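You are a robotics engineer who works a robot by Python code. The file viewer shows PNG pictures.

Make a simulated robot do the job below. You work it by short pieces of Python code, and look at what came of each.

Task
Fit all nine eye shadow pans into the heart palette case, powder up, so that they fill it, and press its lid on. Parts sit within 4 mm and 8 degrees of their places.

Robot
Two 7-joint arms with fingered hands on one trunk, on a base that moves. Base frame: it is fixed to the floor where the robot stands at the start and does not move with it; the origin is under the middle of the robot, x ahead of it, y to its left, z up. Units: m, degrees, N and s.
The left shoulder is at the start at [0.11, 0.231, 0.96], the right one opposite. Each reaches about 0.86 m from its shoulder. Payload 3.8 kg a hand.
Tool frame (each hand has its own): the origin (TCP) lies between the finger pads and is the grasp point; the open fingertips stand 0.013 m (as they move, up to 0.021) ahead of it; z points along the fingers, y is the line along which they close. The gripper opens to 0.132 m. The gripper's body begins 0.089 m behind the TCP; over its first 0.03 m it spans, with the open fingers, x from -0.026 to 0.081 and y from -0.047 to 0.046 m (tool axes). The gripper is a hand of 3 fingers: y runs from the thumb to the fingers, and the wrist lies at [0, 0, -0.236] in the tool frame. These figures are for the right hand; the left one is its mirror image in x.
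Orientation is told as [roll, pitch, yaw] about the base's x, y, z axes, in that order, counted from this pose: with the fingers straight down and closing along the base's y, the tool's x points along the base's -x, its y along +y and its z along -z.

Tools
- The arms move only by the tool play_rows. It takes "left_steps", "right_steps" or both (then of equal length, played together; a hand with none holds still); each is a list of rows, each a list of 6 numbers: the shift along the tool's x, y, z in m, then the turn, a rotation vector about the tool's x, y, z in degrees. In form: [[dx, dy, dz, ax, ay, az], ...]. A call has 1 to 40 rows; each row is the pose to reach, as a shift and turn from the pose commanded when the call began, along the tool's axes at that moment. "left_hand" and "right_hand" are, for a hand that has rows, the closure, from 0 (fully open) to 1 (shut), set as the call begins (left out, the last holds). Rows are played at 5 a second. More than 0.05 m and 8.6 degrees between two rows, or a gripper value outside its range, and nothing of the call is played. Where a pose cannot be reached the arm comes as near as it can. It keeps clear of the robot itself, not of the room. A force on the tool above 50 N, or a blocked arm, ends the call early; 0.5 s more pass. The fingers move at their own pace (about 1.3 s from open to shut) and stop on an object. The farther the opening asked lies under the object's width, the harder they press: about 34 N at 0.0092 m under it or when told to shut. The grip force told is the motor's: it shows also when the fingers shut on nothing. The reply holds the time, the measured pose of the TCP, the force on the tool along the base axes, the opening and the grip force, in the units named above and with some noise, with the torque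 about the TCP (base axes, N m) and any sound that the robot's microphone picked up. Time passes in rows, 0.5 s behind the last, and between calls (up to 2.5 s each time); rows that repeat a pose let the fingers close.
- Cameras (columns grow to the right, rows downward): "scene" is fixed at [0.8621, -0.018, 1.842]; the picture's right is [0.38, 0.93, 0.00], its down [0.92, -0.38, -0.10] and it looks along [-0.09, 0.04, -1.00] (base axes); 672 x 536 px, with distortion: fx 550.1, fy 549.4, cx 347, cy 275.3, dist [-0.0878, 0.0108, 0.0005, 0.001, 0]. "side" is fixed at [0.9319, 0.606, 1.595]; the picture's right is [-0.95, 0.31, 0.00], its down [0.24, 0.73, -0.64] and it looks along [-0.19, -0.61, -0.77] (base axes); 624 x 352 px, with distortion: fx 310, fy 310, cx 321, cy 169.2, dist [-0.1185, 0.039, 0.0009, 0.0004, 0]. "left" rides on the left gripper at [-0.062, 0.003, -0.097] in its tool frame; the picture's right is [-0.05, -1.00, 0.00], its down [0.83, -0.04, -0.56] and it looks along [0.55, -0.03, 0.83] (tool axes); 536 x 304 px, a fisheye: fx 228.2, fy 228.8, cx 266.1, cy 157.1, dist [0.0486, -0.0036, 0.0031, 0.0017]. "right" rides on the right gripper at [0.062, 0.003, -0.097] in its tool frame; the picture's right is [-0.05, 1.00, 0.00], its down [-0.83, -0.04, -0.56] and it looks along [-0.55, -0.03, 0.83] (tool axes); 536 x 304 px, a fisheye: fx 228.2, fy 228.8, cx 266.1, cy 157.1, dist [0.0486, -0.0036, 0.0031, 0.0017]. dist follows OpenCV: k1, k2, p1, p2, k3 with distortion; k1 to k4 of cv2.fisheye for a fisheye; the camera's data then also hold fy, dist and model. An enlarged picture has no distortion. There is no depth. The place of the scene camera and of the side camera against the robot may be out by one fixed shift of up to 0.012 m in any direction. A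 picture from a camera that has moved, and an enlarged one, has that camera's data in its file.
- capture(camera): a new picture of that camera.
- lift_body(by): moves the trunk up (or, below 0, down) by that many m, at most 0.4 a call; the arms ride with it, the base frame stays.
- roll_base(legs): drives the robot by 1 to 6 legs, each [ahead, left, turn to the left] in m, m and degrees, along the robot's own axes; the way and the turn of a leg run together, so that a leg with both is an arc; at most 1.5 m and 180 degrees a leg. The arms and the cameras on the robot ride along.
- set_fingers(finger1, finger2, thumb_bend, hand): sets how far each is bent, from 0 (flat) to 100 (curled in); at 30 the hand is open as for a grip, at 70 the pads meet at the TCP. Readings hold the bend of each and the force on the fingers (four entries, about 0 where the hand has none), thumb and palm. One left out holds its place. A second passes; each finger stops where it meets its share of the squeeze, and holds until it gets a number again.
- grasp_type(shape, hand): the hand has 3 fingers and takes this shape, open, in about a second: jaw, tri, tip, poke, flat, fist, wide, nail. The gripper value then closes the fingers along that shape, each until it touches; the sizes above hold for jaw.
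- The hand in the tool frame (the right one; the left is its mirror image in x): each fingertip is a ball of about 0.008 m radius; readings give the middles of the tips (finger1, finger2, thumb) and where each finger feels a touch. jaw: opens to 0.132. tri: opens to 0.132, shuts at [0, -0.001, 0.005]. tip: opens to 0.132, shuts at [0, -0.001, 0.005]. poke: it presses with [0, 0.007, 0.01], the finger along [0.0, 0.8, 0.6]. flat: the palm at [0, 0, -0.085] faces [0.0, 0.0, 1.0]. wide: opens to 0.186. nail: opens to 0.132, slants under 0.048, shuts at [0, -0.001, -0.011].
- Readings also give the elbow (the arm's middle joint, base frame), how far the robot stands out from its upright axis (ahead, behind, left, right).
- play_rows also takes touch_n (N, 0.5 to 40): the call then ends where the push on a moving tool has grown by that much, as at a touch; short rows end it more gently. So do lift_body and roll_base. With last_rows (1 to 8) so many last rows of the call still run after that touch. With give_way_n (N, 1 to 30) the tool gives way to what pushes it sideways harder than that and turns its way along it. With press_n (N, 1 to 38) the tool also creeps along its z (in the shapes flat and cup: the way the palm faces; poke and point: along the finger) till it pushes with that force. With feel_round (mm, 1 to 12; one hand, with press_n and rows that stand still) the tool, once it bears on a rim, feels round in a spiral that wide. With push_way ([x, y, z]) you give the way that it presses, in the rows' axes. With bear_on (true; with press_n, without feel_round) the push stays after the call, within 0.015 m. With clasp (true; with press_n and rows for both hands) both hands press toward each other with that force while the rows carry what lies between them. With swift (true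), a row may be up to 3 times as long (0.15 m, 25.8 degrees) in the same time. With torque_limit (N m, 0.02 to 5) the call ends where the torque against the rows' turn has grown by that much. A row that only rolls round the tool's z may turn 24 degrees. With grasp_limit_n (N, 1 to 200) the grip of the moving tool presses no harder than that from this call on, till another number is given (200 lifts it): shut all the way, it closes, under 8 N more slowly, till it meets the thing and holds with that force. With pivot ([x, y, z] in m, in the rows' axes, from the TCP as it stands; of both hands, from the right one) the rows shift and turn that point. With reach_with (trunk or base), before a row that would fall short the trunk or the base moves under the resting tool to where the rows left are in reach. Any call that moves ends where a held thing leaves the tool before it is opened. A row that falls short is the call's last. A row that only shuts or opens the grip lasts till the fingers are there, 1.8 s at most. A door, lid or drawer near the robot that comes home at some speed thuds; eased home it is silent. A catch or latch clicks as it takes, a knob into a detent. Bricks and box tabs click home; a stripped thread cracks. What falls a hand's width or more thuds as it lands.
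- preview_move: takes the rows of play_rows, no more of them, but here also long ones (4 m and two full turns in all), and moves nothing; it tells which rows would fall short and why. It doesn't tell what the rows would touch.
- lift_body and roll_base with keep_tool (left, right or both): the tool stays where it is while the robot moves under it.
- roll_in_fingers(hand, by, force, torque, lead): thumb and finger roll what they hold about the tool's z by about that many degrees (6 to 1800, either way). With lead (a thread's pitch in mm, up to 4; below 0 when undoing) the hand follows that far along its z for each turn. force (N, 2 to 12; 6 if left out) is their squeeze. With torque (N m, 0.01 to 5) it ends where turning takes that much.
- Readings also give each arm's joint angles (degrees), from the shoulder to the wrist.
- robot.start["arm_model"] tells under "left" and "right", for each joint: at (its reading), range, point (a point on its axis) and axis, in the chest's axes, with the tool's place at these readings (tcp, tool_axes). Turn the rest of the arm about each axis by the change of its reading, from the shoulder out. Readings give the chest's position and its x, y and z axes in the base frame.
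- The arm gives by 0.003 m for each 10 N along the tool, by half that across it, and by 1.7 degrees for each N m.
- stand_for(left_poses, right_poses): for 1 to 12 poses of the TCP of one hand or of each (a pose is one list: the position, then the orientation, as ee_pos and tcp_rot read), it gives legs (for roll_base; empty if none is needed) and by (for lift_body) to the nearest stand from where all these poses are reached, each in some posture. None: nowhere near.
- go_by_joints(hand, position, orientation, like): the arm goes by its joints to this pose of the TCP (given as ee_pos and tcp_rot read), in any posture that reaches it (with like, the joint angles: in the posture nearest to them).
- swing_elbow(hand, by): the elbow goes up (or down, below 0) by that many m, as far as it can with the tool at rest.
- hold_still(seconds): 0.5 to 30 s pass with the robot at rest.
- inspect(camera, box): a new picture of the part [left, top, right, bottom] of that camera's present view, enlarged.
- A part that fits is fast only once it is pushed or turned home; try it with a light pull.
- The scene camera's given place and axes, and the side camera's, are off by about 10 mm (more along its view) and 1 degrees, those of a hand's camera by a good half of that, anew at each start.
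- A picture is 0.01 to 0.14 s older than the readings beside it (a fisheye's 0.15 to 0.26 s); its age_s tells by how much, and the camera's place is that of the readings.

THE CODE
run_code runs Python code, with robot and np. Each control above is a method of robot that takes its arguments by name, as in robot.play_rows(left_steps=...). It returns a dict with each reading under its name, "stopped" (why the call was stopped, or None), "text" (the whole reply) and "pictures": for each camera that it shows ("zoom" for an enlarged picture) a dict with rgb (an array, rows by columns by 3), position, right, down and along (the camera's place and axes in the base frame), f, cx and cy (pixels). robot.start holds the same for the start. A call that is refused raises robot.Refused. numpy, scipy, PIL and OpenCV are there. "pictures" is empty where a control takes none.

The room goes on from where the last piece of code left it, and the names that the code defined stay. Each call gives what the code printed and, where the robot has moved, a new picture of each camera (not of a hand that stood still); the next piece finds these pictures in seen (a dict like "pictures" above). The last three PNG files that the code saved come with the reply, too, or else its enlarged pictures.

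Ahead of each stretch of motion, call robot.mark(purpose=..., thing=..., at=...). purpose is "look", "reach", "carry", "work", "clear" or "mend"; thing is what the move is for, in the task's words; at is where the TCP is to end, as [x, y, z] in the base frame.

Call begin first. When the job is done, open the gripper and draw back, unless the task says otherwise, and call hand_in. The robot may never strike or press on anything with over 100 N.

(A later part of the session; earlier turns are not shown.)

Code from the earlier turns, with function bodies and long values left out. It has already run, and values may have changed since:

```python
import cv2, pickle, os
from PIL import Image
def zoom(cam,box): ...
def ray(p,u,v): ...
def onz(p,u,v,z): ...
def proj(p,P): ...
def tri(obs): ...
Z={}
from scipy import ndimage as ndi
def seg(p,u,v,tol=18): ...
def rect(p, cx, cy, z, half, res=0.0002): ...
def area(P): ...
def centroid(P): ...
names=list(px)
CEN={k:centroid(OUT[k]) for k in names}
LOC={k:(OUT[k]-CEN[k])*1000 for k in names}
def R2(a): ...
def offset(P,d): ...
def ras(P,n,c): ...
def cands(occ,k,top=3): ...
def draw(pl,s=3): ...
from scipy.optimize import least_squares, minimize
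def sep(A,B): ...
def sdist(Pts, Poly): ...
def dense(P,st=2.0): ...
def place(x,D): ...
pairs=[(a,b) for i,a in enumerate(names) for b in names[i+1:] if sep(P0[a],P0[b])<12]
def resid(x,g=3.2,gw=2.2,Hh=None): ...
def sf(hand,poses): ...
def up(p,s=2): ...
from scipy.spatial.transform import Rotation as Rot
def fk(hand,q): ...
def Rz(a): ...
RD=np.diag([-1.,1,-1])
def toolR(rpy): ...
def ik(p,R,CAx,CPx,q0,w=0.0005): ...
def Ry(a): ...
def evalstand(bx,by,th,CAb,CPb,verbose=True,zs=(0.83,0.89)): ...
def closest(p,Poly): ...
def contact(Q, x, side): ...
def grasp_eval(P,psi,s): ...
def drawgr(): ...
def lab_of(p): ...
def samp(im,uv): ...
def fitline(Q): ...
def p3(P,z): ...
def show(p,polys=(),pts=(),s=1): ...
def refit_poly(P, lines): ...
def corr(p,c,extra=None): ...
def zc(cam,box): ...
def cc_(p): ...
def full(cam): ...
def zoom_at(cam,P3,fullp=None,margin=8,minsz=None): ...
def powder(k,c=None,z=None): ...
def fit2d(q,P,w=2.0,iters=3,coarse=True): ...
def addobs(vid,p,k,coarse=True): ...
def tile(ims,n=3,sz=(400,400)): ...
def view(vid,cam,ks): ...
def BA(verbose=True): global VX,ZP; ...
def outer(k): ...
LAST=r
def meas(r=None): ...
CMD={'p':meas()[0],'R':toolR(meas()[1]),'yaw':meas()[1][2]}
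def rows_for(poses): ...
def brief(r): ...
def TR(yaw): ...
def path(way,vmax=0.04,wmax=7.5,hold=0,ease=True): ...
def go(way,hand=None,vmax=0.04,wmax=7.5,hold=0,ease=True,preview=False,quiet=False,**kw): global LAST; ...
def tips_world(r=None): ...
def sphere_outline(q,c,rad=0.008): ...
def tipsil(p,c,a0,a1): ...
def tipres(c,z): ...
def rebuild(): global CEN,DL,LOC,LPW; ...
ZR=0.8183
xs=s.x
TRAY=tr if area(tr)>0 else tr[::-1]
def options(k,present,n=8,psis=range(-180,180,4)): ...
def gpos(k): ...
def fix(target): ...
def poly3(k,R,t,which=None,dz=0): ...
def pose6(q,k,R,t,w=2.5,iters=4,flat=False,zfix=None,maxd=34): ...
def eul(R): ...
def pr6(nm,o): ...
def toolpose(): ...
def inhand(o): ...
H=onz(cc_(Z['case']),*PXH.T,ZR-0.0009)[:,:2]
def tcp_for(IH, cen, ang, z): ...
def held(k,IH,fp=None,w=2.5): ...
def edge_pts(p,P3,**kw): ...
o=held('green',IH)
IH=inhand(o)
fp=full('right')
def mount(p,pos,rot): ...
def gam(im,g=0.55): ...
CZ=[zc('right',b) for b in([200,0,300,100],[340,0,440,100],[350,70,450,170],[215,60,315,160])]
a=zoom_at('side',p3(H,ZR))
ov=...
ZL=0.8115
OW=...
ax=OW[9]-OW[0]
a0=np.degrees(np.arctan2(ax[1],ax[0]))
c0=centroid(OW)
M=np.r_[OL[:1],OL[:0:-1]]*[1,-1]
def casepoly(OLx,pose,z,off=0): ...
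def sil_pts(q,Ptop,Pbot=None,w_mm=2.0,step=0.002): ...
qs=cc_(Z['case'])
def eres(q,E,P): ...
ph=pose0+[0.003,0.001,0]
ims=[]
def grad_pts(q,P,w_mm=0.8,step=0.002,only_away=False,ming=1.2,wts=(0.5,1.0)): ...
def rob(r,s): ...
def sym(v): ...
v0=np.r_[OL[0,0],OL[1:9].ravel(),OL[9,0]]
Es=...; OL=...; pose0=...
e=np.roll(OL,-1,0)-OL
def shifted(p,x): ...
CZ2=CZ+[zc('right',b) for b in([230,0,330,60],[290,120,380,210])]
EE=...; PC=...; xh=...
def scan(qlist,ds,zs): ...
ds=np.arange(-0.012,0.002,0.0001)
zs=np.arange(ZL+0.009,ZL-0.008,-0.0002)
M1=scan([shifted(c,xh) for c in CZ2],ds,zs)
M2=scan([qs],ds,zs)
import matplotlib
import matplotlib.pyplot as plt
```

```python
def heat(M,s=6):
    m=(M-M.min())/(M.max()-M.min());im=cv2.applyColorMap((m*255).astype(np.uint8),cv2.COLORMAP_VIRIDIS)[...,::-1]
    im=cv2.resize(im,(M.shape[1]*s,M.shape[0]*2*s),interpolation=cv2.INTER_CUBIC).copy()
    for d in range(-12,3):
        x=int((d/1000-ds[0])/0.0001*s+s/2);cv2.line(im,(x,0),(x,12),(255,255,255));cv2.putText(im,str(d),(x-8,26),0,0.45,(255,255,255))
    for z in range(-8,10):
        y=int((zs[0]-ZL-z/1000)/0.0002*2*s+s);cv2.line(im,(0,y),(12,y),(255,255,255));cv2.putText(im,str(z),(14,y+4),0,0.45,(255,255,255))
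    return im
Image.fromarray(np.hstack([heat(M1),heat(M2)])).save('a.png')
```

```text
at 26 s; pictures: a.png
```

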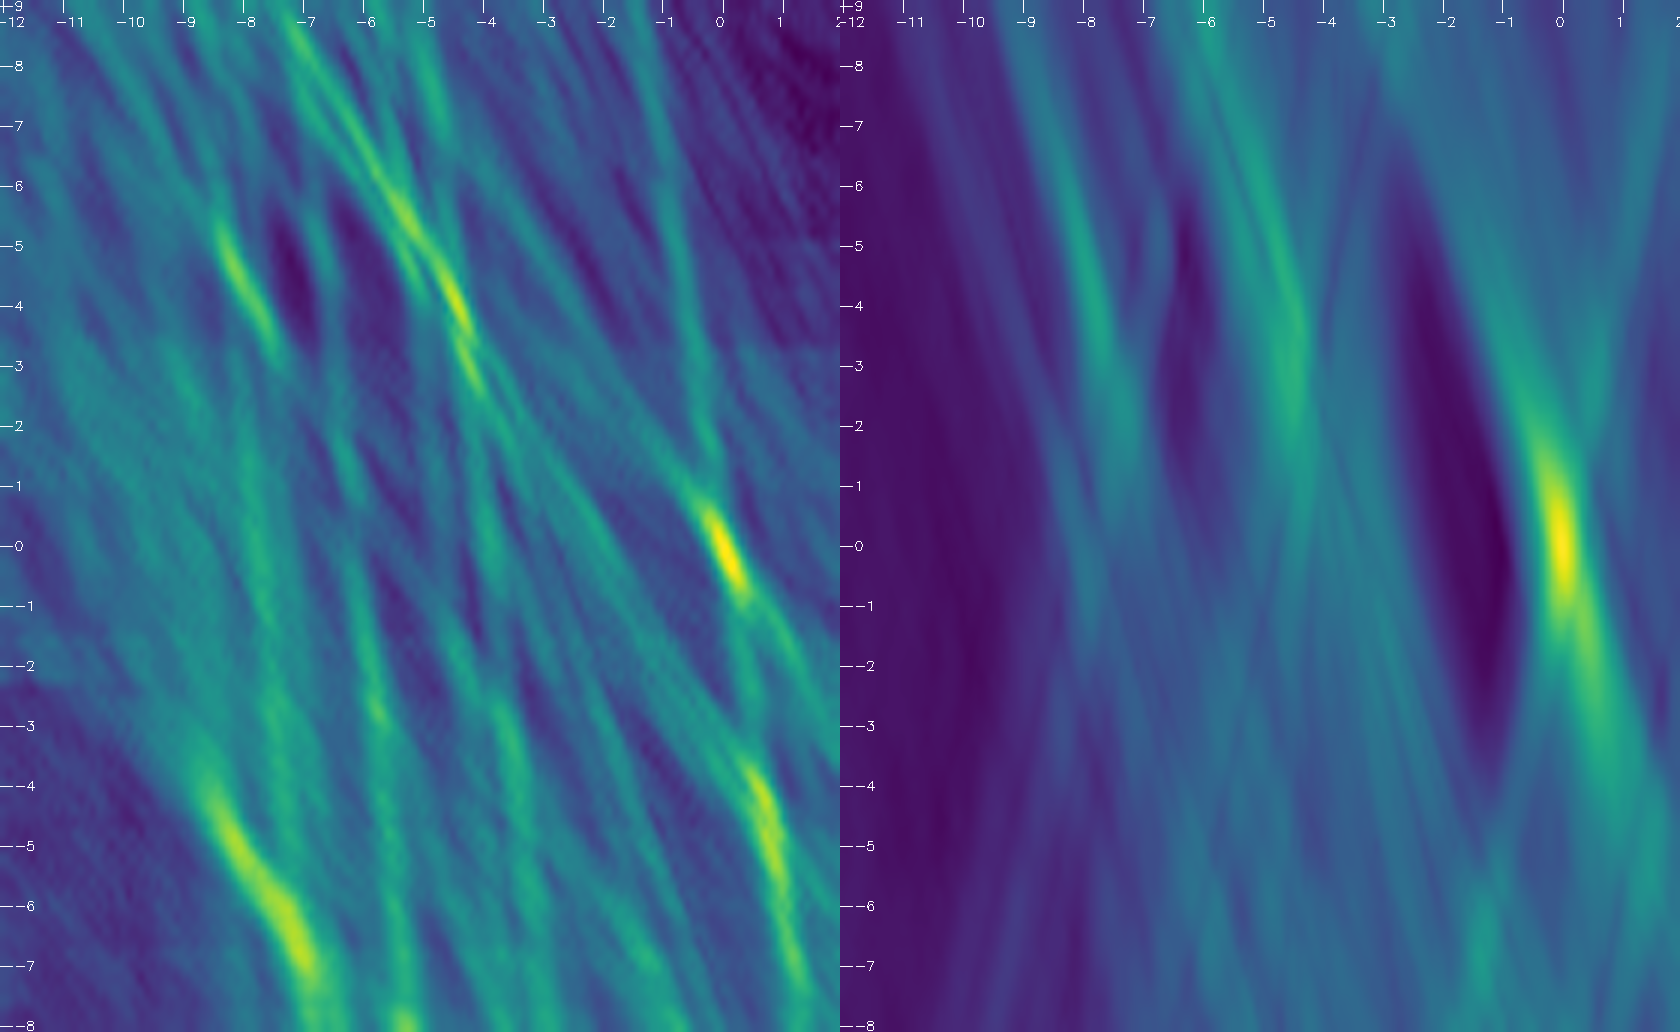

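```python
CASE=pose0.copy()
HIN=offset(OL,-0.0076)
HC=CASE[:2].copy();HL=(HIN@R2(CASE[2]).T)*1000
def solve_layout(x0,g=3.0,gw=2.2):
    s=least_squares(lambda x:resid(x,g,gw),x0,max_nfev=50);return s.x
x1=xs.copy();x1[1::3]-=0.4;x1[2::3]+=1.0
xs=solve_layout(x1);SOL={k:tuple(xs[3*i:3*i+3]) for i,k in enumerate(names)}
P=place(xs,LOC)
print([ (a,b,round(float(sep(P[a],P[b])),1)) for a,b in pairs if sep(P[a],P[b])<5])
for k in names:print(k,np.round(SOL[k],1),round(sdist(P[k],HL).min(),2))
Image.fromarray(draw(SOL,6)).save('a.png')
GT={}
def gtable(k):
    if k not in GT:
        T={(psi,s):grasp_eval(LOC[k],psi,s) for psi in range(-180,180,4) for s in np.arange(-11,11.1,1.0)};L=[]
        for (psi,s),g in T.items():
            if g is None or abs(s)>10.5:continue
            nb=[T.get((psi,s+d)) for d in(-1,1)]
            if any(n_ is None for n_ in nb):continue
            L.append((psi,s,max([g[0]]+[n_[0] for n_ in nb]),max([g[1]]+[n_[1] for n_ in nb]),g[2]))
        GT[k]=L
    return GT[k]
def options2(k,present,placed,n=6):
    res_=[];PP=place(xs,LOC)
    for psi,s,A,sl,y in gtable(k):
        if A>30:continue
        ym=(y[0]+y[1])/2;mid=(ym+y[2])/2;half=max(y[0]-mid,y[1]-mid,mid-y[2])+4
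        loc=np.array([[s-12,mid+half],[s+12,mid+half],[s,mid-half]])@R2(psi).T;pts=loc+CEN[k]*1000
        cl=min([-sdist(pts,LOC[j]+CEN[j]*1000).max() for j in present if j!=k]+[sdist(pts,TRAY*1000).min()-2])-8
        loc2=np.r_[np.array([[s-12,y[0]-1],[s+12,y[1]-1],[s,y[2]+1]])@R2(psi).T,loc]
        tp_=loc2@R2(SOL[k][0]).T+SOL[k][1:]
        ct=min([99]+[-sdist(tp_,PP[j]).max()-8 for j in placed])
        res_.append((A+0.45*sl+0.5*abs(s)+3*max(0,3-cl)+min(25,8*max(0,1.5-ct)),psi,s,A,sl,cl,ct,mid,half))
    res_.sort(key=lambda z:z[0]);sel=[]
    for o_ in res_:
        if all(abs((o_[1]-q_[1]+180)%360-180)>16 for q_ in sel):sel.append(o_)
        if len(sel)>=n:break
    return sel
def listing(k,placed):
    rot=(SOL[k][0]+180)%360-180;print(k,round(rot),'after',placed)
    for o_ in options2(k,[j for j in names if j not in placed],placed,5):print('   cost %.0f psi %d s %.0f fric %.0f slope %.0f clear %.1f tgt %.1f mid %.1f half %.1f'%o_,'place',round(o_[1]+rot))
listing('cream',['green']);listing('purple',['green','cream']);listing('purple',['green']);listing('cream',['green','purple'])
listing('pink',['green','cream','purple']);listing('orange',['green','cream','purple','pink']);listing('brown',['green','cream','purple','pink','orange']);listing('blue',['green','cream','purple','pink','orange','brown'])
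```

```text
[('red', 'black', 1.4), ('red', 'brown', 1.2), ('red', 'cream', 1.2), ('red', 'pink', 1.5), ('red', 'green', 3.2), ('orange', 'brown', 1.3), ('orange', 'blue', 1.3), ('black', 'brown', 1.2), ('black', 'green', 1.3), ('black', 'blue', 1.3), ('purple', 'cream', 1.3), ('purple', 'pink', 1.3), ('brown', 'pink', 1.2), ('brown', 'blue', 1.5), ('cream', 'pink', 1.8), ('cream', 'green', 1.5)]
red [7.6 0.3 9.5] 19.65
orange [233.8  21.3 -55.9] 0.32
black [ 25.9 -25.  -14.8] 0.28
purple [98.9 33.8 49.6] 0.43
brown [160.2  25.3 -21.8] 0.43
cream [290.6  -8.1  45.9] 0.26
pink [ 6.6 35.7 18.2] 0.43
green [259.8 -52.5   7.5] 0.55
blue [110.2 -18.  -47.9] 0.5
cream -69 after ['green']
   cost 13 psi 120 s 0 fric 9 slope 9 clear 21.5 tgt 10.4 mid -3.5 half 35.0 place 51
   cost 16 psi 100 s 8 fric 7 slope 11 clear 18.3 tgt 25.6 mid -3.0 half 32.8 place 31
   cost 16 psi -72 s 0 fric 5 slope 25 clear 10.4 tgt 18.4 mid 1.3 half 33.3 place -141
   cost 18 psi -96 s -1 fric 12 slope 12 clear 16.8 tgt 8.8 mid -0.0 half 32.2 place -165
   cost 21 psi 80 s 10 fric 8 slope 18 clear 13.5 tgt 27.5 mid 1.2 half 34.6 place 11
purple 99 after ['green', 'cream']
   cost 23 psi 76 s -1 fric 15 slope 15 clear 20.0 tgt 1.7 mid -1.3 half 29.8 place 175
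   cost 23 psi -116 s 0 fric 13 slope 23 clear 17.6 tgt 6.8 mid -0.7 half 31.4 place -17
   cost 34 psi -152 s 0 fric 3 slope 13 clear 16.0 tgt -9.3 mid -3.8 half 30.4 place -53
   cost 35 psi 56 s -10 fric 20 slope 21 clear 29.1 tgt 2.0 mid 0.3 half 30.5 place 155
   cost 38 psi 96 s 5 fric 24 slope 19 clear 10.1 tgt 1.2 mid -4.9 half 37.2 place 195
purple 99 after ['green']
   cost 9 psi -152 s 0 fric 3 slope 13 clear 16.0 tgt 28.6 mid -3.8 half 30.4 place -53
   cost 14 psi 72 s 1 fric 9 slope 10 clear 19.2 tgt 37.3 mid -1.2 half 30.7 place 171
   cost 16 psi -132 s -5 fric 7 slope 15 clear 18.9 tgt 32.6 mid -3.3 half 30.1 place -33
   cost 18 psi -172 s 6 fric 7 slope 19 clear 10.8 tgt 27.1 mid -2.0 half 31.8 place -73
   cost 20 psi 44 s -2 fric 4 slope 33 clear 15.6 tgt 29.1 mid 0.3 half 31.5 place 143
cream -69 after ['green', 'purple']
   cost 16 psi 108 s 5 fric 8 slope 12 clear 19.8 tgt 2.2 mid -3.8 half 32.7 place 39
   cost 18 psi -96 s -1 fric 12 slope 12 clear 16.8 tgt 5.4 mid -0.0 half 32.2 place -165
   cost 19 psi 88 s 10 fric 4 slope 23 clear 15.3 tgt 6.1 mid -0.5 half 33.9 place 19
   cost 20 psi -76 s 4 fric 8 slope 21 clear 8.9 tgt 1.4 mid 1.4 half 34.2 place -145
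   cost 32 psi 128 s -5 fric 21 slope 17 clear 21.5 tgt 1.3 mid -2.2 half 37.7 place 59
pink 7 after ['green', 'cream', 'purple']
   cost 36 psi -20 s 0 fric 7 slope 9 clear 11.8 tgt -21.9 mid -1.9 half 29.7 place -13
   cost 41 psi 0 s 2 fric 11 slope 11 clear 8.4 tgt -14.2 mid -3.1 half 30.8 place 7
   cost 51 psi 172 s 1 fric 9 slope 36 clear 5.5 tgt -20.1 mid 1.3 half 28.4 place 179
   cost 55 psi -40 s 1 fric 10 slope 29 clear 1.0 tgt -14.7 mid -1.5 half 33.1 place -33
   cost 66 psi 152 s -5 fric 20 slope 36 clear 2.4 tgt -13.7 mid -0.3 half 29.2 place 159
orange -126 after ['green', 'cream', 'purple', 'pink']
   cost 7 psi 132 s 0 fric 5 slope 5 clear 19.5 tgt 18.3 mid -0.8 half 29.5 place 6
   cost 12 psi -56 s 6 fric 3 slope 13 clear 27.3 tgt 23.3 mid 1.2 half 30.0 place -182
   cost 18 psi 152 s 0 fric 7 slope 24 clear 12.3 tgt 17.6 mid -0.1 half 32.7 place 26
   cost 20 psi -28 s 8 fric 10 slope 15 clear 12.7 tgt 33.1 mid -3.2 half 31.6 place -154
   cost 23 psi 0 s 1 fric 12 slope 24 clear 7.6 tgt 33.0 mid -3.6 half 34.9 place -126
brown 160 after ['green', 'cream', 'purple', 'pink', 'orange']
   cost 20 psi 128 s 5 fric 11 slope 14 clear 8.7 tgt 1.8 mid -3.5 half 38.2 place 288
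   cost 34 psi 108 s 3 fric 7 slope 34 clear 0.0 tgt 1.4 mid -0.5 half 39.6 place 268
   cost 36 psi -92 s -1 fric 11 slope 34 clear -0.4 tgt 2.5 mid -4.6 half 40.3 place 68
   cost 36 psi 24 s -1 fric 7 slope 9 clear 19.2 tgt -19.7 mid -3.4 half 32.8 place 184
   cost 39 psi -64 s -2 fric 9 slope 23 clear -2.8 tgt 1.4 mid 0.5 half 38.5 place 96
blue 110 after ['green', 'cream', 'purple', 'pink', 'orange', 'brown']
   cost 35 psi 28 s -2 fric 6 slope 7 clear 4.6 tgt -14.0 mid -3.8 half 28.4 place 138
   cost 40 psi 52 s 2 fric 24 slope 31 clear 2.6 tgt 1.5 mid -0.8 half 31.0 place 162
   cost 43 psi -96 s 1 fric 25 slope 20 clear 7.7 tgt 0.3 mid -4.9 half 35.4 place 14
   cost 51 psi 8 s -1 fric 16 slope 13 clear 1.8 tgt -14.5 mid -3.5 half 30.7 place 118
   cost 51 psi -160 s 0 fric 4 slope 50 clear 6.4 tgt -9.2 mid 0.9 half 27.8 place -50
at 26 s; pictures: a.png
```

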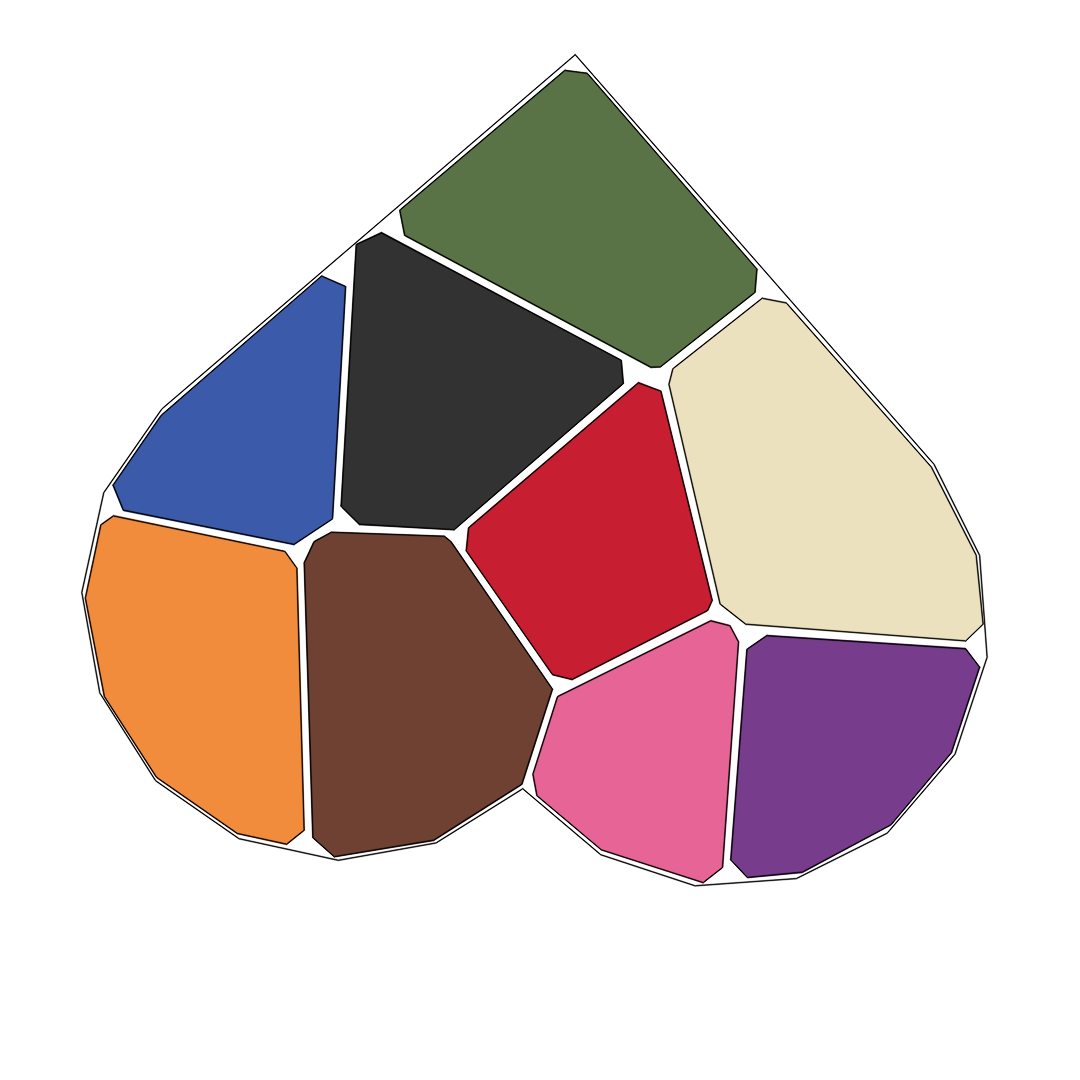

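```python
TH=0.013;ZF=0.8110;ZS_=ZF+TH
PLACED={}
def cam_tool(p):
    # tool pose that belongs to a hand picture's camera place
    Rc=np.array([p['right'],p['down'],p['along']]).T;u,s,vt=np.linalg.svd(Rc);Rc=u@vt
    Rm=Rot.from_rotvec([-25.92,-27.27,90.08],degrees=True).as_matrix();R=Rc@Rm.T
    return p['position']-R@np.array([0.062,0.003,-0.098]),R
def inhand2(o,p):
    t,R=cam_tool(p);return R.T@o['R'],R.T@(o['t']-t)
def tips_world(r=None):
    r=r or LAST
    t,R=TOOLNOW;return t+np.array(r['right_fingertips'])@R.T
def occluded(q,Q):
    # pixels hidden by the fingers (teal) are already refused by colour; this masks the tips
    return None
def register(fp,xh0,refs=None,dbg=None):
    """camera shift xh that brings this hand view into the case frame"""
    PC=casepoly(OL,CASE,ZL);q0=shifted(fp,xh0);uv=proj(q0,dense(PC,0.004))
    uv=uv[(uv[:,0]>40)&(uv[:,0]<500)&(uv[:,1]>2)&(uv[:,1]<215)];boxes=[]
    rem=uv.copy()
    while len(rem)>2 and len(boxes)<7:
        cnt=[(np.abs(rem-u).max(1)<45).sum() for u in rem];u=rem[int(np.argmax(cnt))];m=np.abs(rem-u).max(1)<45
        c=(rem[m].min(0)+rem[m].max(0))/2;c[1]=max(c[1],55);boxes.append([c[0]-55,c[1]-55,c[0]+55,c[1]+55]);rem=rem[~m]
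    pics=[zc('right',b) for b in boxes];pp=[]
    for k in (PLACED if refs is None else refs):
        P=poly3(k,Rz(PLACED[k][0]),np.r_[PLACED[k][1:3],ZS_]);u=proj(q0,P);c=u.mean(0)
        if 60<c[0]<480 and 12<c[1]<240:
            lo=u.min(0)-10;hi=u.max(0)+10;c=(lo+hi)/2;h=max((hi-lo).max(),80)/2
            pp.append((k,P,zc('right',[max(0,c[0]-h),max(0,c[1]-h),min(536,c[0]+h),min(304,c[1]+h)])))
    xh=xh0.copy()
    for it in range(4):
        w=[2.5,1.5,0.9,0.7][it]
        EE=[grad_pts(shifted(c,xh),PC,w_mm=w,only_away=True) for c in pics]
        EP=[edge_pts(shifted(c,xh),P,w_mm=w,step=0.002,ref=REFCOL(k,shifted(c,xh),P),maxd=30) for k,P,c in pp]
        def f(x,raw=False):
            r=[eres(shifted(c,x),E,PC) for c,E in zip(pics,EE)]+[eres(shifted(c,x),E,P) for (k,P,c),E in zip(pp,EP)]
            if raw:return r
            return np.r_[0.5*rob(np.concatenate(r),[0.0008,0.0004,0.0002,0.0002][it]),x[3:5]/0.002,x[5]/0.008,(x[:3]-xh0[:3])/0.002]
        s=least_squares(f,xh,x_scale=[1e-3]*3+[0.01]*3);xh=s.x
    r=f(xh,True);sd=np.sqrt(np.diag(np.linalg.inv(s.jac.T@s.jac)))
    print(' reg',(xh[:3]*1000).round(2),np.degrees(xh[3:]).round(2),'sd',(sd[:3]*1000).round(2),[(nm,len(a),round(float(np.median(abs(a)))*1000,2)) for nm,a in zip(['c']*len(pics)+[k for k,_,_ in pp],r) if len(a)])
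    if dbg:
        Image.fromarray(tile([gam(show(shifted(c,xh),[PC],E.values()),0.7) for c,E in zip(pics,EE)]+[gam(show(shifted(c,xh),[P],E.values()),0.7) for (k,P,c),E in zip(pp,EP)],4,(380,380))).save(dbg)
    return xh
def REFCOL(k,q,P):
    c=P.mean(0);v=samp(lab_of(q),proj(q,np.r_[c+0.7*(dense(P,0.005)-c),c+0.3*(P-c)]));v=v[v[:,0]>-100]
    teal=(v[:,1]<-12)&(v[:,2]<6)
    return np.median(v[~teal],0) if (~teal).sum()>3 else np.array([0,-99,-99.])
def target(k): return HC+np.array(SOL[k][1:])/1000,SOL[k][0]
def look(k,dbg=None,refs=None):
    global XH,IH,TOOLNOW
    fp=full('right');TOOLNOW=cam_tool(fp);t,R=TOOLNOW
    R0=R@IH[0];t0=t+R@IH[1]
    pic=zoom_at('right',poly3(k,R0,t0),fp,margin=8);o=pose6(cc_(pic),k,R0,t0,w=2.0);IH=inhand2(o,fp)
    print(' in hand',(IH[1]*1000).round(2),eul(RD@IH[0]).round(2),'med',round(o['rms'],3),o['n'])
    # tips in the case frame for masking
    Rx=Rot.from_rotvec(XH[3:]).as_matrix();c=np.r_[pose0[:2],ZL];TOOLNOW=(c+Rx@(t-c)+XH[:3],Rx@R)
    XH=register(fp,XH,refs,dbg)
    Rx=Rot.from_rotvec(XH[3:]).as_matrix();Rn=Rx@o['R'];tn=c+Rx@(o['t']-c)+XH[:3]
    bot=tn-Rn[:,2]*TH*0.8;cen,ang=target(k);da=(ang-eul(Rn)[2]+180)%360-180
    print(' pan in case frame',tn.round(4),eul(Rn).round(2),'| to go mm',((cen-bot[:2])*1000).round(2),'deg',round(da,2),'above seat mm',round((tn[2]-ZS_)*1000,2))
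    return dict(R=Rn,t=tn,d=cen-bot[:2],da=da,h=tn[2]-ZS_,pic=pic,o=o,fp=fp)
XH=xh.copy();IH=inhand2(o,fp)
m=look('green','a.png')
```

```text
in hand [0.25 0.69 3.27] [ 0.62  0.89 25.96] med 0.024 85
 reg [-2.35 -0.8  -0.89] [-0.01 -0.01 -0.15] sd [0.08 0.09 0.13] [('c', 14, 0.04), ('c', 18, 0.09), ('c', 52, 0.04), ('c', 36, 0.03), ('c', 47, 0.04), ('c', 31, 0.04)]
 pan in case frame [ 0.9042 -0.2924  0.8424] [   0.47    0.69 -100.65] | to go mm [-5.75  1.14] deg 0.5 above seat mm 18.38
at 26 s; pictures: a.png
```

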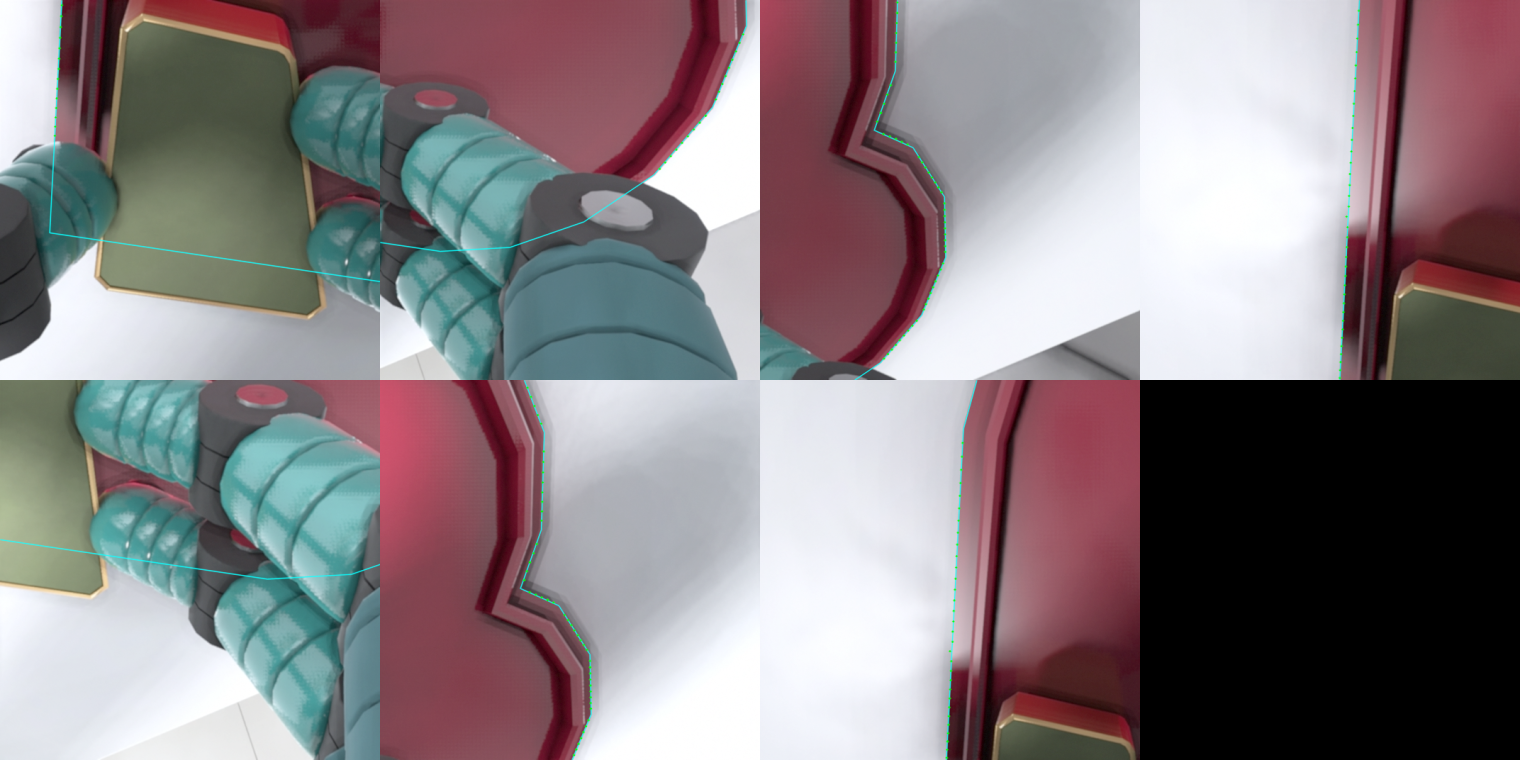

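```python
def step(m,h,off=(0,0)):
    # command that takes the held pan to its target (+off, mm) at h mm above its seat
    return (CMD['p']+np.r_[m['d']+np.array(off)/1000,h/1000-m['h']],CMD['yaw']+m['da'])
robot.mark(purpose='carry',thing='green eye shadow pan',at=[*map(float,step(m,0)[0])])
go([step(m,3.5,(1.8,0))],vmax=0.006,hold=2)
m=look('green')
```

```text
t 27.4 pos [0.9017, -0.2889, 0.835] rot [0.0, -0.1, -125.9] F [-1.5, 0.0, -0.8] open 0.0266 grip 8.0
  tips [[0.0122, 0.0208, 0.0041], [-0.0123, 0.0235, 0.0053], [-0.0005, -0.0231, 0.0052]] ff [3.3, 4.5, 0.1, 0.0, 7.7, 0.1] q [137.3, 131.7, -122.2, 91.3, 96.2, -81.0, 54.9] stopped None
   ['left_mean force: [-0.03, 0.13, 0.19]', 'right_mean force: [-0.33, -0.08, -0.46]', 'right_touch: [[0.0108, 0.0152, 0.0057], [-0.0115, 0.0177, 0.0061], [-0.0009, -0.0162, 0.005]]', "right joints allow a turn about the tool's z of: [110.0, -220.0]", 'stops so far: 1']
  cmd [ 0.8992 -0.289   0.8323] -126.0
 in hand [0.12 0.74 3.48] [ 0.57  0.57 26.24] med 0.031 85
 reg [-2.17  0.29 -1.99] [ 0.05 -0.01 -0.15] sd [0.08 0.08 0.08] [('c', 16, 0.03), ('c', 15, 0.59), ('c', 51, 0.07), ('c', 29, 0.02), ('c', 5, 0.05), ('c', 47, 0.04), ('c', 21, 0.01)]
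 pan in case frame [ 0.8993 -0.2909  0.8277] [  0.42   0.59 -99.75] | to go mm [-0.79 -0.33] deg -0.4 above seat mm 3.73
at 27 s; pictures: scene, right, side, 163_zoom.png, 164_zoom.png, 165_zoom.png
```

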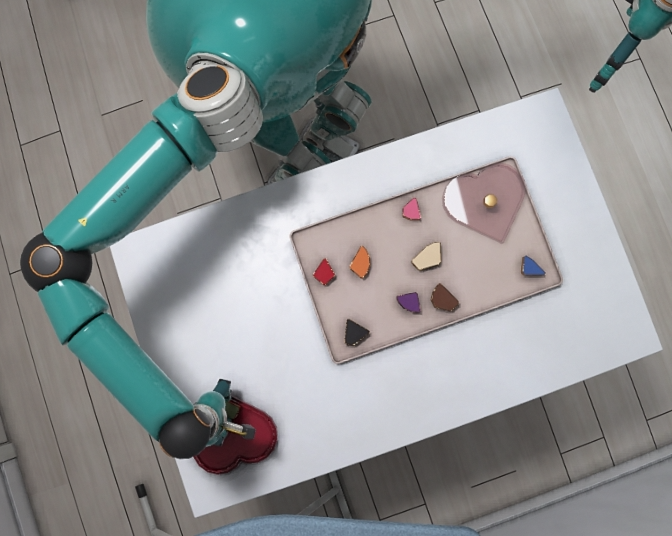

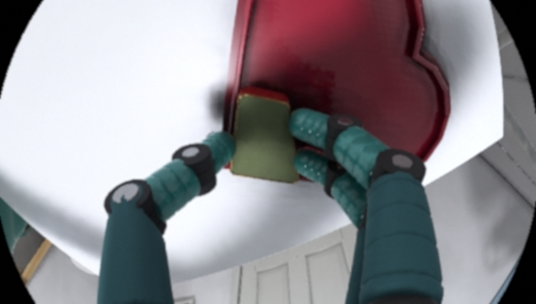

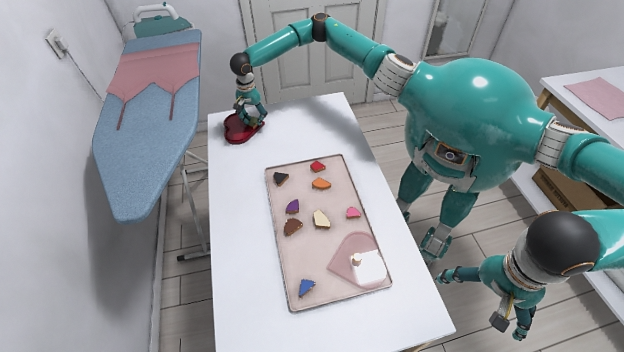

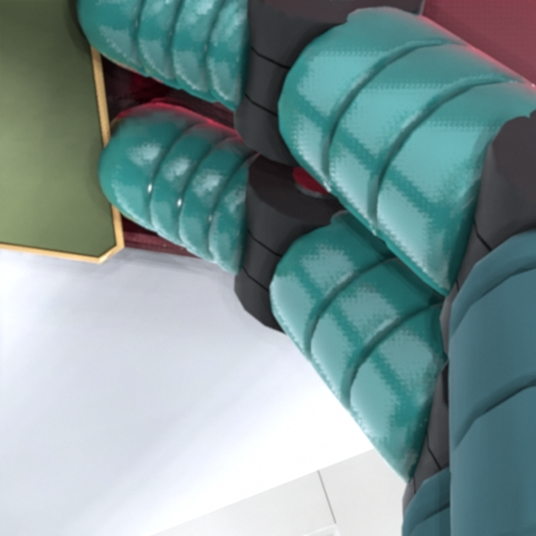

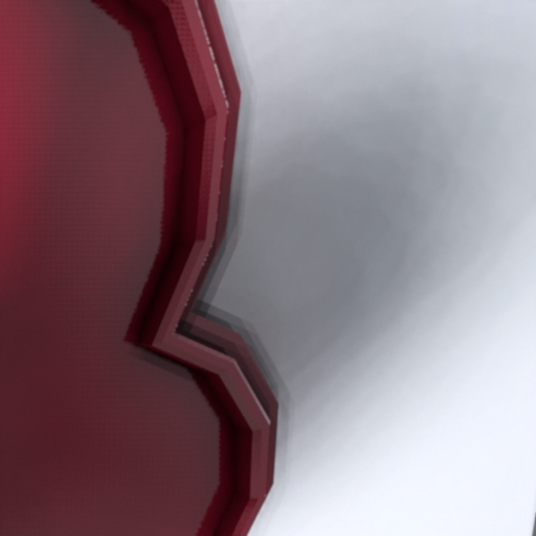

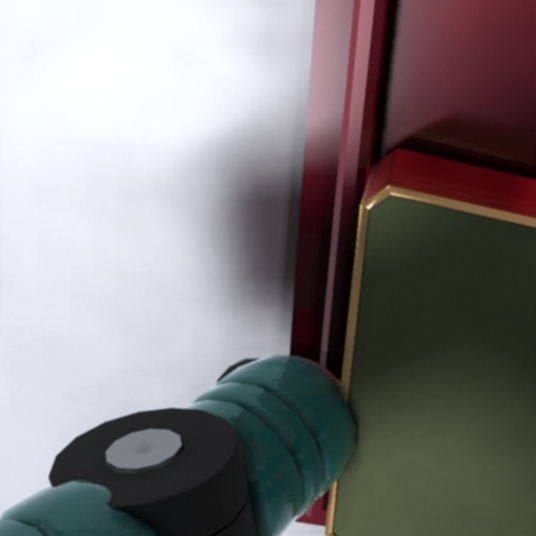

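```python
go([step(m,0.0)],vmax=0.002,hold=2,touch_n=2.5)
m=look('green')
def pview(m,k,s=2):
    q=shifted(m['pic'],XH);cen,ang=target(k)
    return gam(show(q,[poly3(k,Rz(ang),np.r_[cen,m['t'][2]],LOC)],s=s),0.7)
a=zoom_at('side',p3(H,ZR))
Image.fromarray(pview(m,'green')).save('a.png');Image.fromarray(gam(up(a),0.7)).save('b.png')
```

```text
t 28.8 pos [0.9003, -0.288, 0.8299] rot [0.0, -0.1, -126.3] F [0.5, 0.9, -0.1] open 0.0266 grip 8.2
  tips [[0.0122, 0.0208, 0.0041], [-0.0123, 0.0235, 0.0053], [-0.0004, -0.0231, 0.0034]] ff [3.5, 4.9, 0.1, 0.1, 8.0, 0.1] q [137.1, 131.5, -122.6, 91.3, 96.3, -80.4, 55.4] stopped stopped in row 4 (right hand): the force on the tool changed by as much as was asked; the commanded pose now lies on the row's line, as far along as the tool got
   ['right_touch: [[0.0107, 0.0147, 0.0053], [-0.0117, 0.0175, 0.0054], [-0.0011, -0.0165, 0.0054]]', "right joints allow a turn about the tool's z of: [110.0, -220.0]", 'stops so far: 1', "stopped in row 4 (right hand): the force on the tool changed by as much as was asked; the commanded pose now lies on the row's line, as far along as the tool got"]
  cmd [ 0.9003 -0.288   0.8299] -126.3
 in hand [0.13 0.72 3.35] [ 0.47 -0.   26.26] med 0.027 87
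 reg [-2.33 -2.24 -2.09] [ 0.04 -0.01 -0.14] sd [0.08 0.07 0.07] [('c', 17, 0.03), ('c', 17, 0.69), ('c', 50, 0.08), ('c', 31, 0.02), ('c', 8, 0.01), ('c', 47, 0.03), ('c', 22, 0.02)]
 pan in case frame [ 0.8996 -0.2907  0.8254] [ 4.2000e-01  6.0000e-02 -1.0023e+02] | to go mm [-1.06 -0.53] deg 0.08 above seat mm 1.37
at 29 s; pictures: scene, side, a.png, b.png
```

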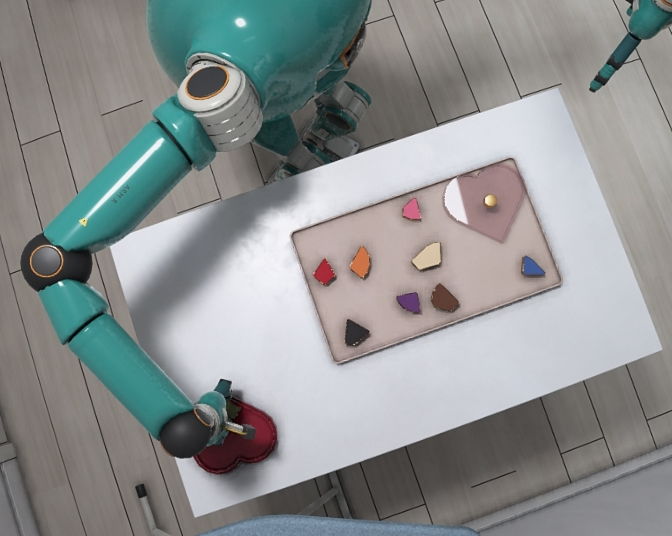

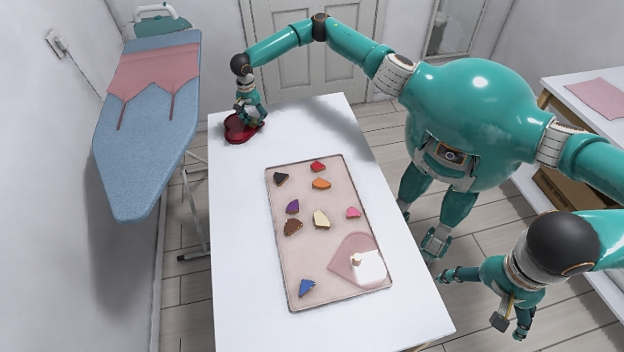

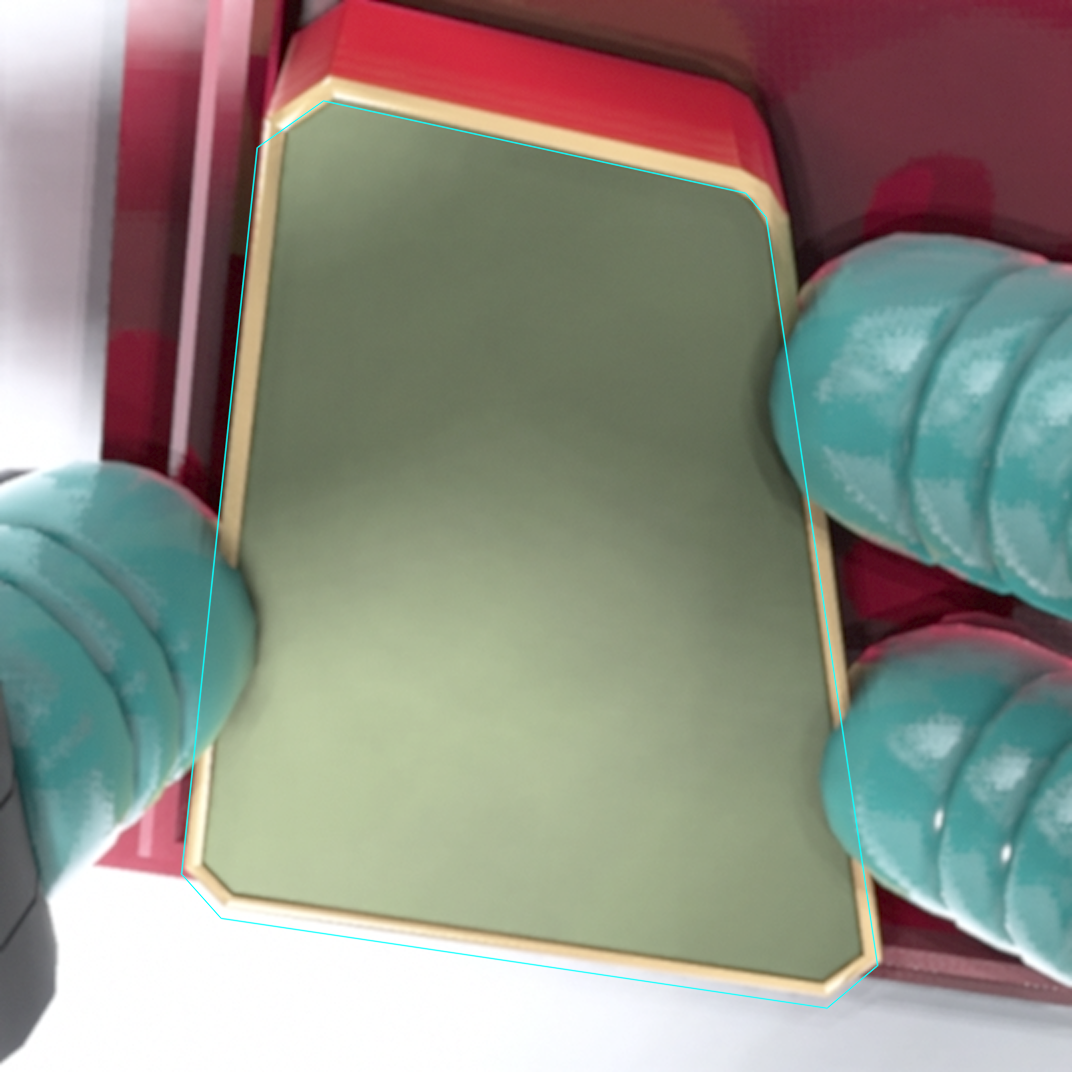

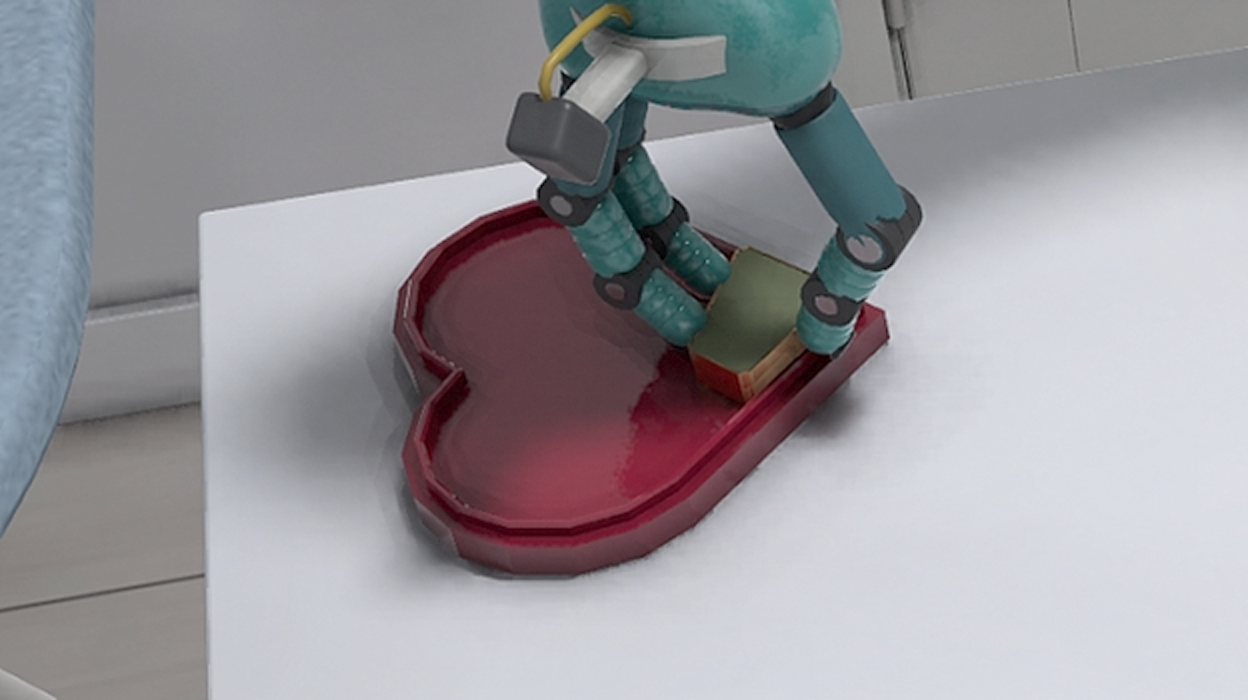

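```python
CMD.update(p=np.array([0.8986,-0.2892,0.8298]),yaw=-126.35,R=TR(-126.35))
def go(way,hand=None,vmax=0.04,wmax=7.5,hold=0,ease=True,preview=False,quiet=False,**kw):
    global LAST
    ps=path(way,vmax,wmax,hold,ease)
    if preview:
        rr=robot.preview_move(right_steps=rows_for([(p,TR(y)) for p,y in ps]));print(len(ps),rr['text']);return rr
    while ps:
        part,ps=ps[:40],ps[40:]
        a=dict(right_steps=rows_for([(p,TR(y)) for p,y in part]),**kw)
        if hand is not None:a['right_hand']=float(hand)
        before=meas()[0];LAST=robot.play_rows(**a)
        if LAST['stopped']:
            p,e=meas();X=np.array([np.r_[CMD['p'],CMD['yaw']]]+[np.r_[p_,y_] for p_,y_ in part])
            D=np.vstack([np.linspace(a_,b_,20) for a_,b_ in zip(X[:-1],X[1:])])
            i=np.argmin(np.linalg.norm(D[:,:3]-(CMD['p']+p-before),axis=1)+0.0003*np.abs((D[:,3]-e[2]+180)%360-180))
            y=e[2]+360*np.round((D[i,3]-e[2])/360);y=D[i,3] if abs(y-D[i,3])<0.5 else y
            CMD.update(p=D[i,:3].copy(),R=TR(y),yaw=y);break
        CMD.update(p=part[-1][0].copy(),R=TR(part[-1][1]),yaw=part[-1][1])
    if not quiet:brief(LAST);print('  cmd',CMD['p'].round(4),round(CMD['yaw'],1))
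    return LAST
def brief(r):
    print('t',r['t'],'pos',r['right_ee_pos'],'rot',r['right_tcp_rot'],'F',r.get('right_mean force',r['right_ft_force']),'open',r['right_opening'],'grip',r['right_gripper_force'])
    print('  tips',r['right_fingertips'],'ff',r['right_finger forces'],'q',r['right_joint angles'])
    ex=[l for l in r['text'].split('\n') if not l.startswith(('t:','left_','right_','trunk','robot x','stands','chest','right joints allow','stops so far')) or 'touch' in l]
    if ex:print('  ',ex)
go([step(m,m['h']*1000,(-0.3,0))],vmax=0.002,hold=2)
m=look('green')
Image.fromarray(pview(m,'green')).save('a.png')
```

```text
t 29.9 pos [0.8999, -0.2889, 0.8299] rot [0.0, 0.1, -126.4] F [1.6, 0.6, 0.35] open 0.0269 grip 8.0
  tips [[0.0122, 0.0208, 0.0041], [-0.0123, 0.0235, 0.0053], [-0.0004, -0.0231, 0.0034]] ff [3.8, 5.3, 0.1, 0.1, 7.4, 0.1] q [136.9, 131.9, -122.2, 91.7, 96.1, -80.5, 55.4]
   ['right_touch: [[0.0104, 0.0147, 0.0048], [-0.0125, 0.0196, 0.0053], [-0.0008, -0.0153, 0.0045]]']
  cmd [ 0.8972 -0.2897  0.8298] -126.3
 in hand [0.26 0.81 3.37] [ 0.74  0.72 26.63] med 0.03 88
 reg [-0.72 -1.17 -2.08] [ 0.05 -0.04 -0.19] sd [0.08 0.08 0.08] [('c', 16, 0.03), ('c', 16, 0.68), ('c', 53, 0.06), ('c', 31, 0.01), ('c', 5, 0.02), ('c', 48, 0.05), ('c', 29, 0.01)]
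 pan in case frame [ 0.8987 -0.2912  0.8257] [  0.66   0.75 -99.84] | to go mm [-0.24 -0.1 ] deg -0.32 above seat mm 1.69
at 30 s; pictures: scene, side, a.png
```

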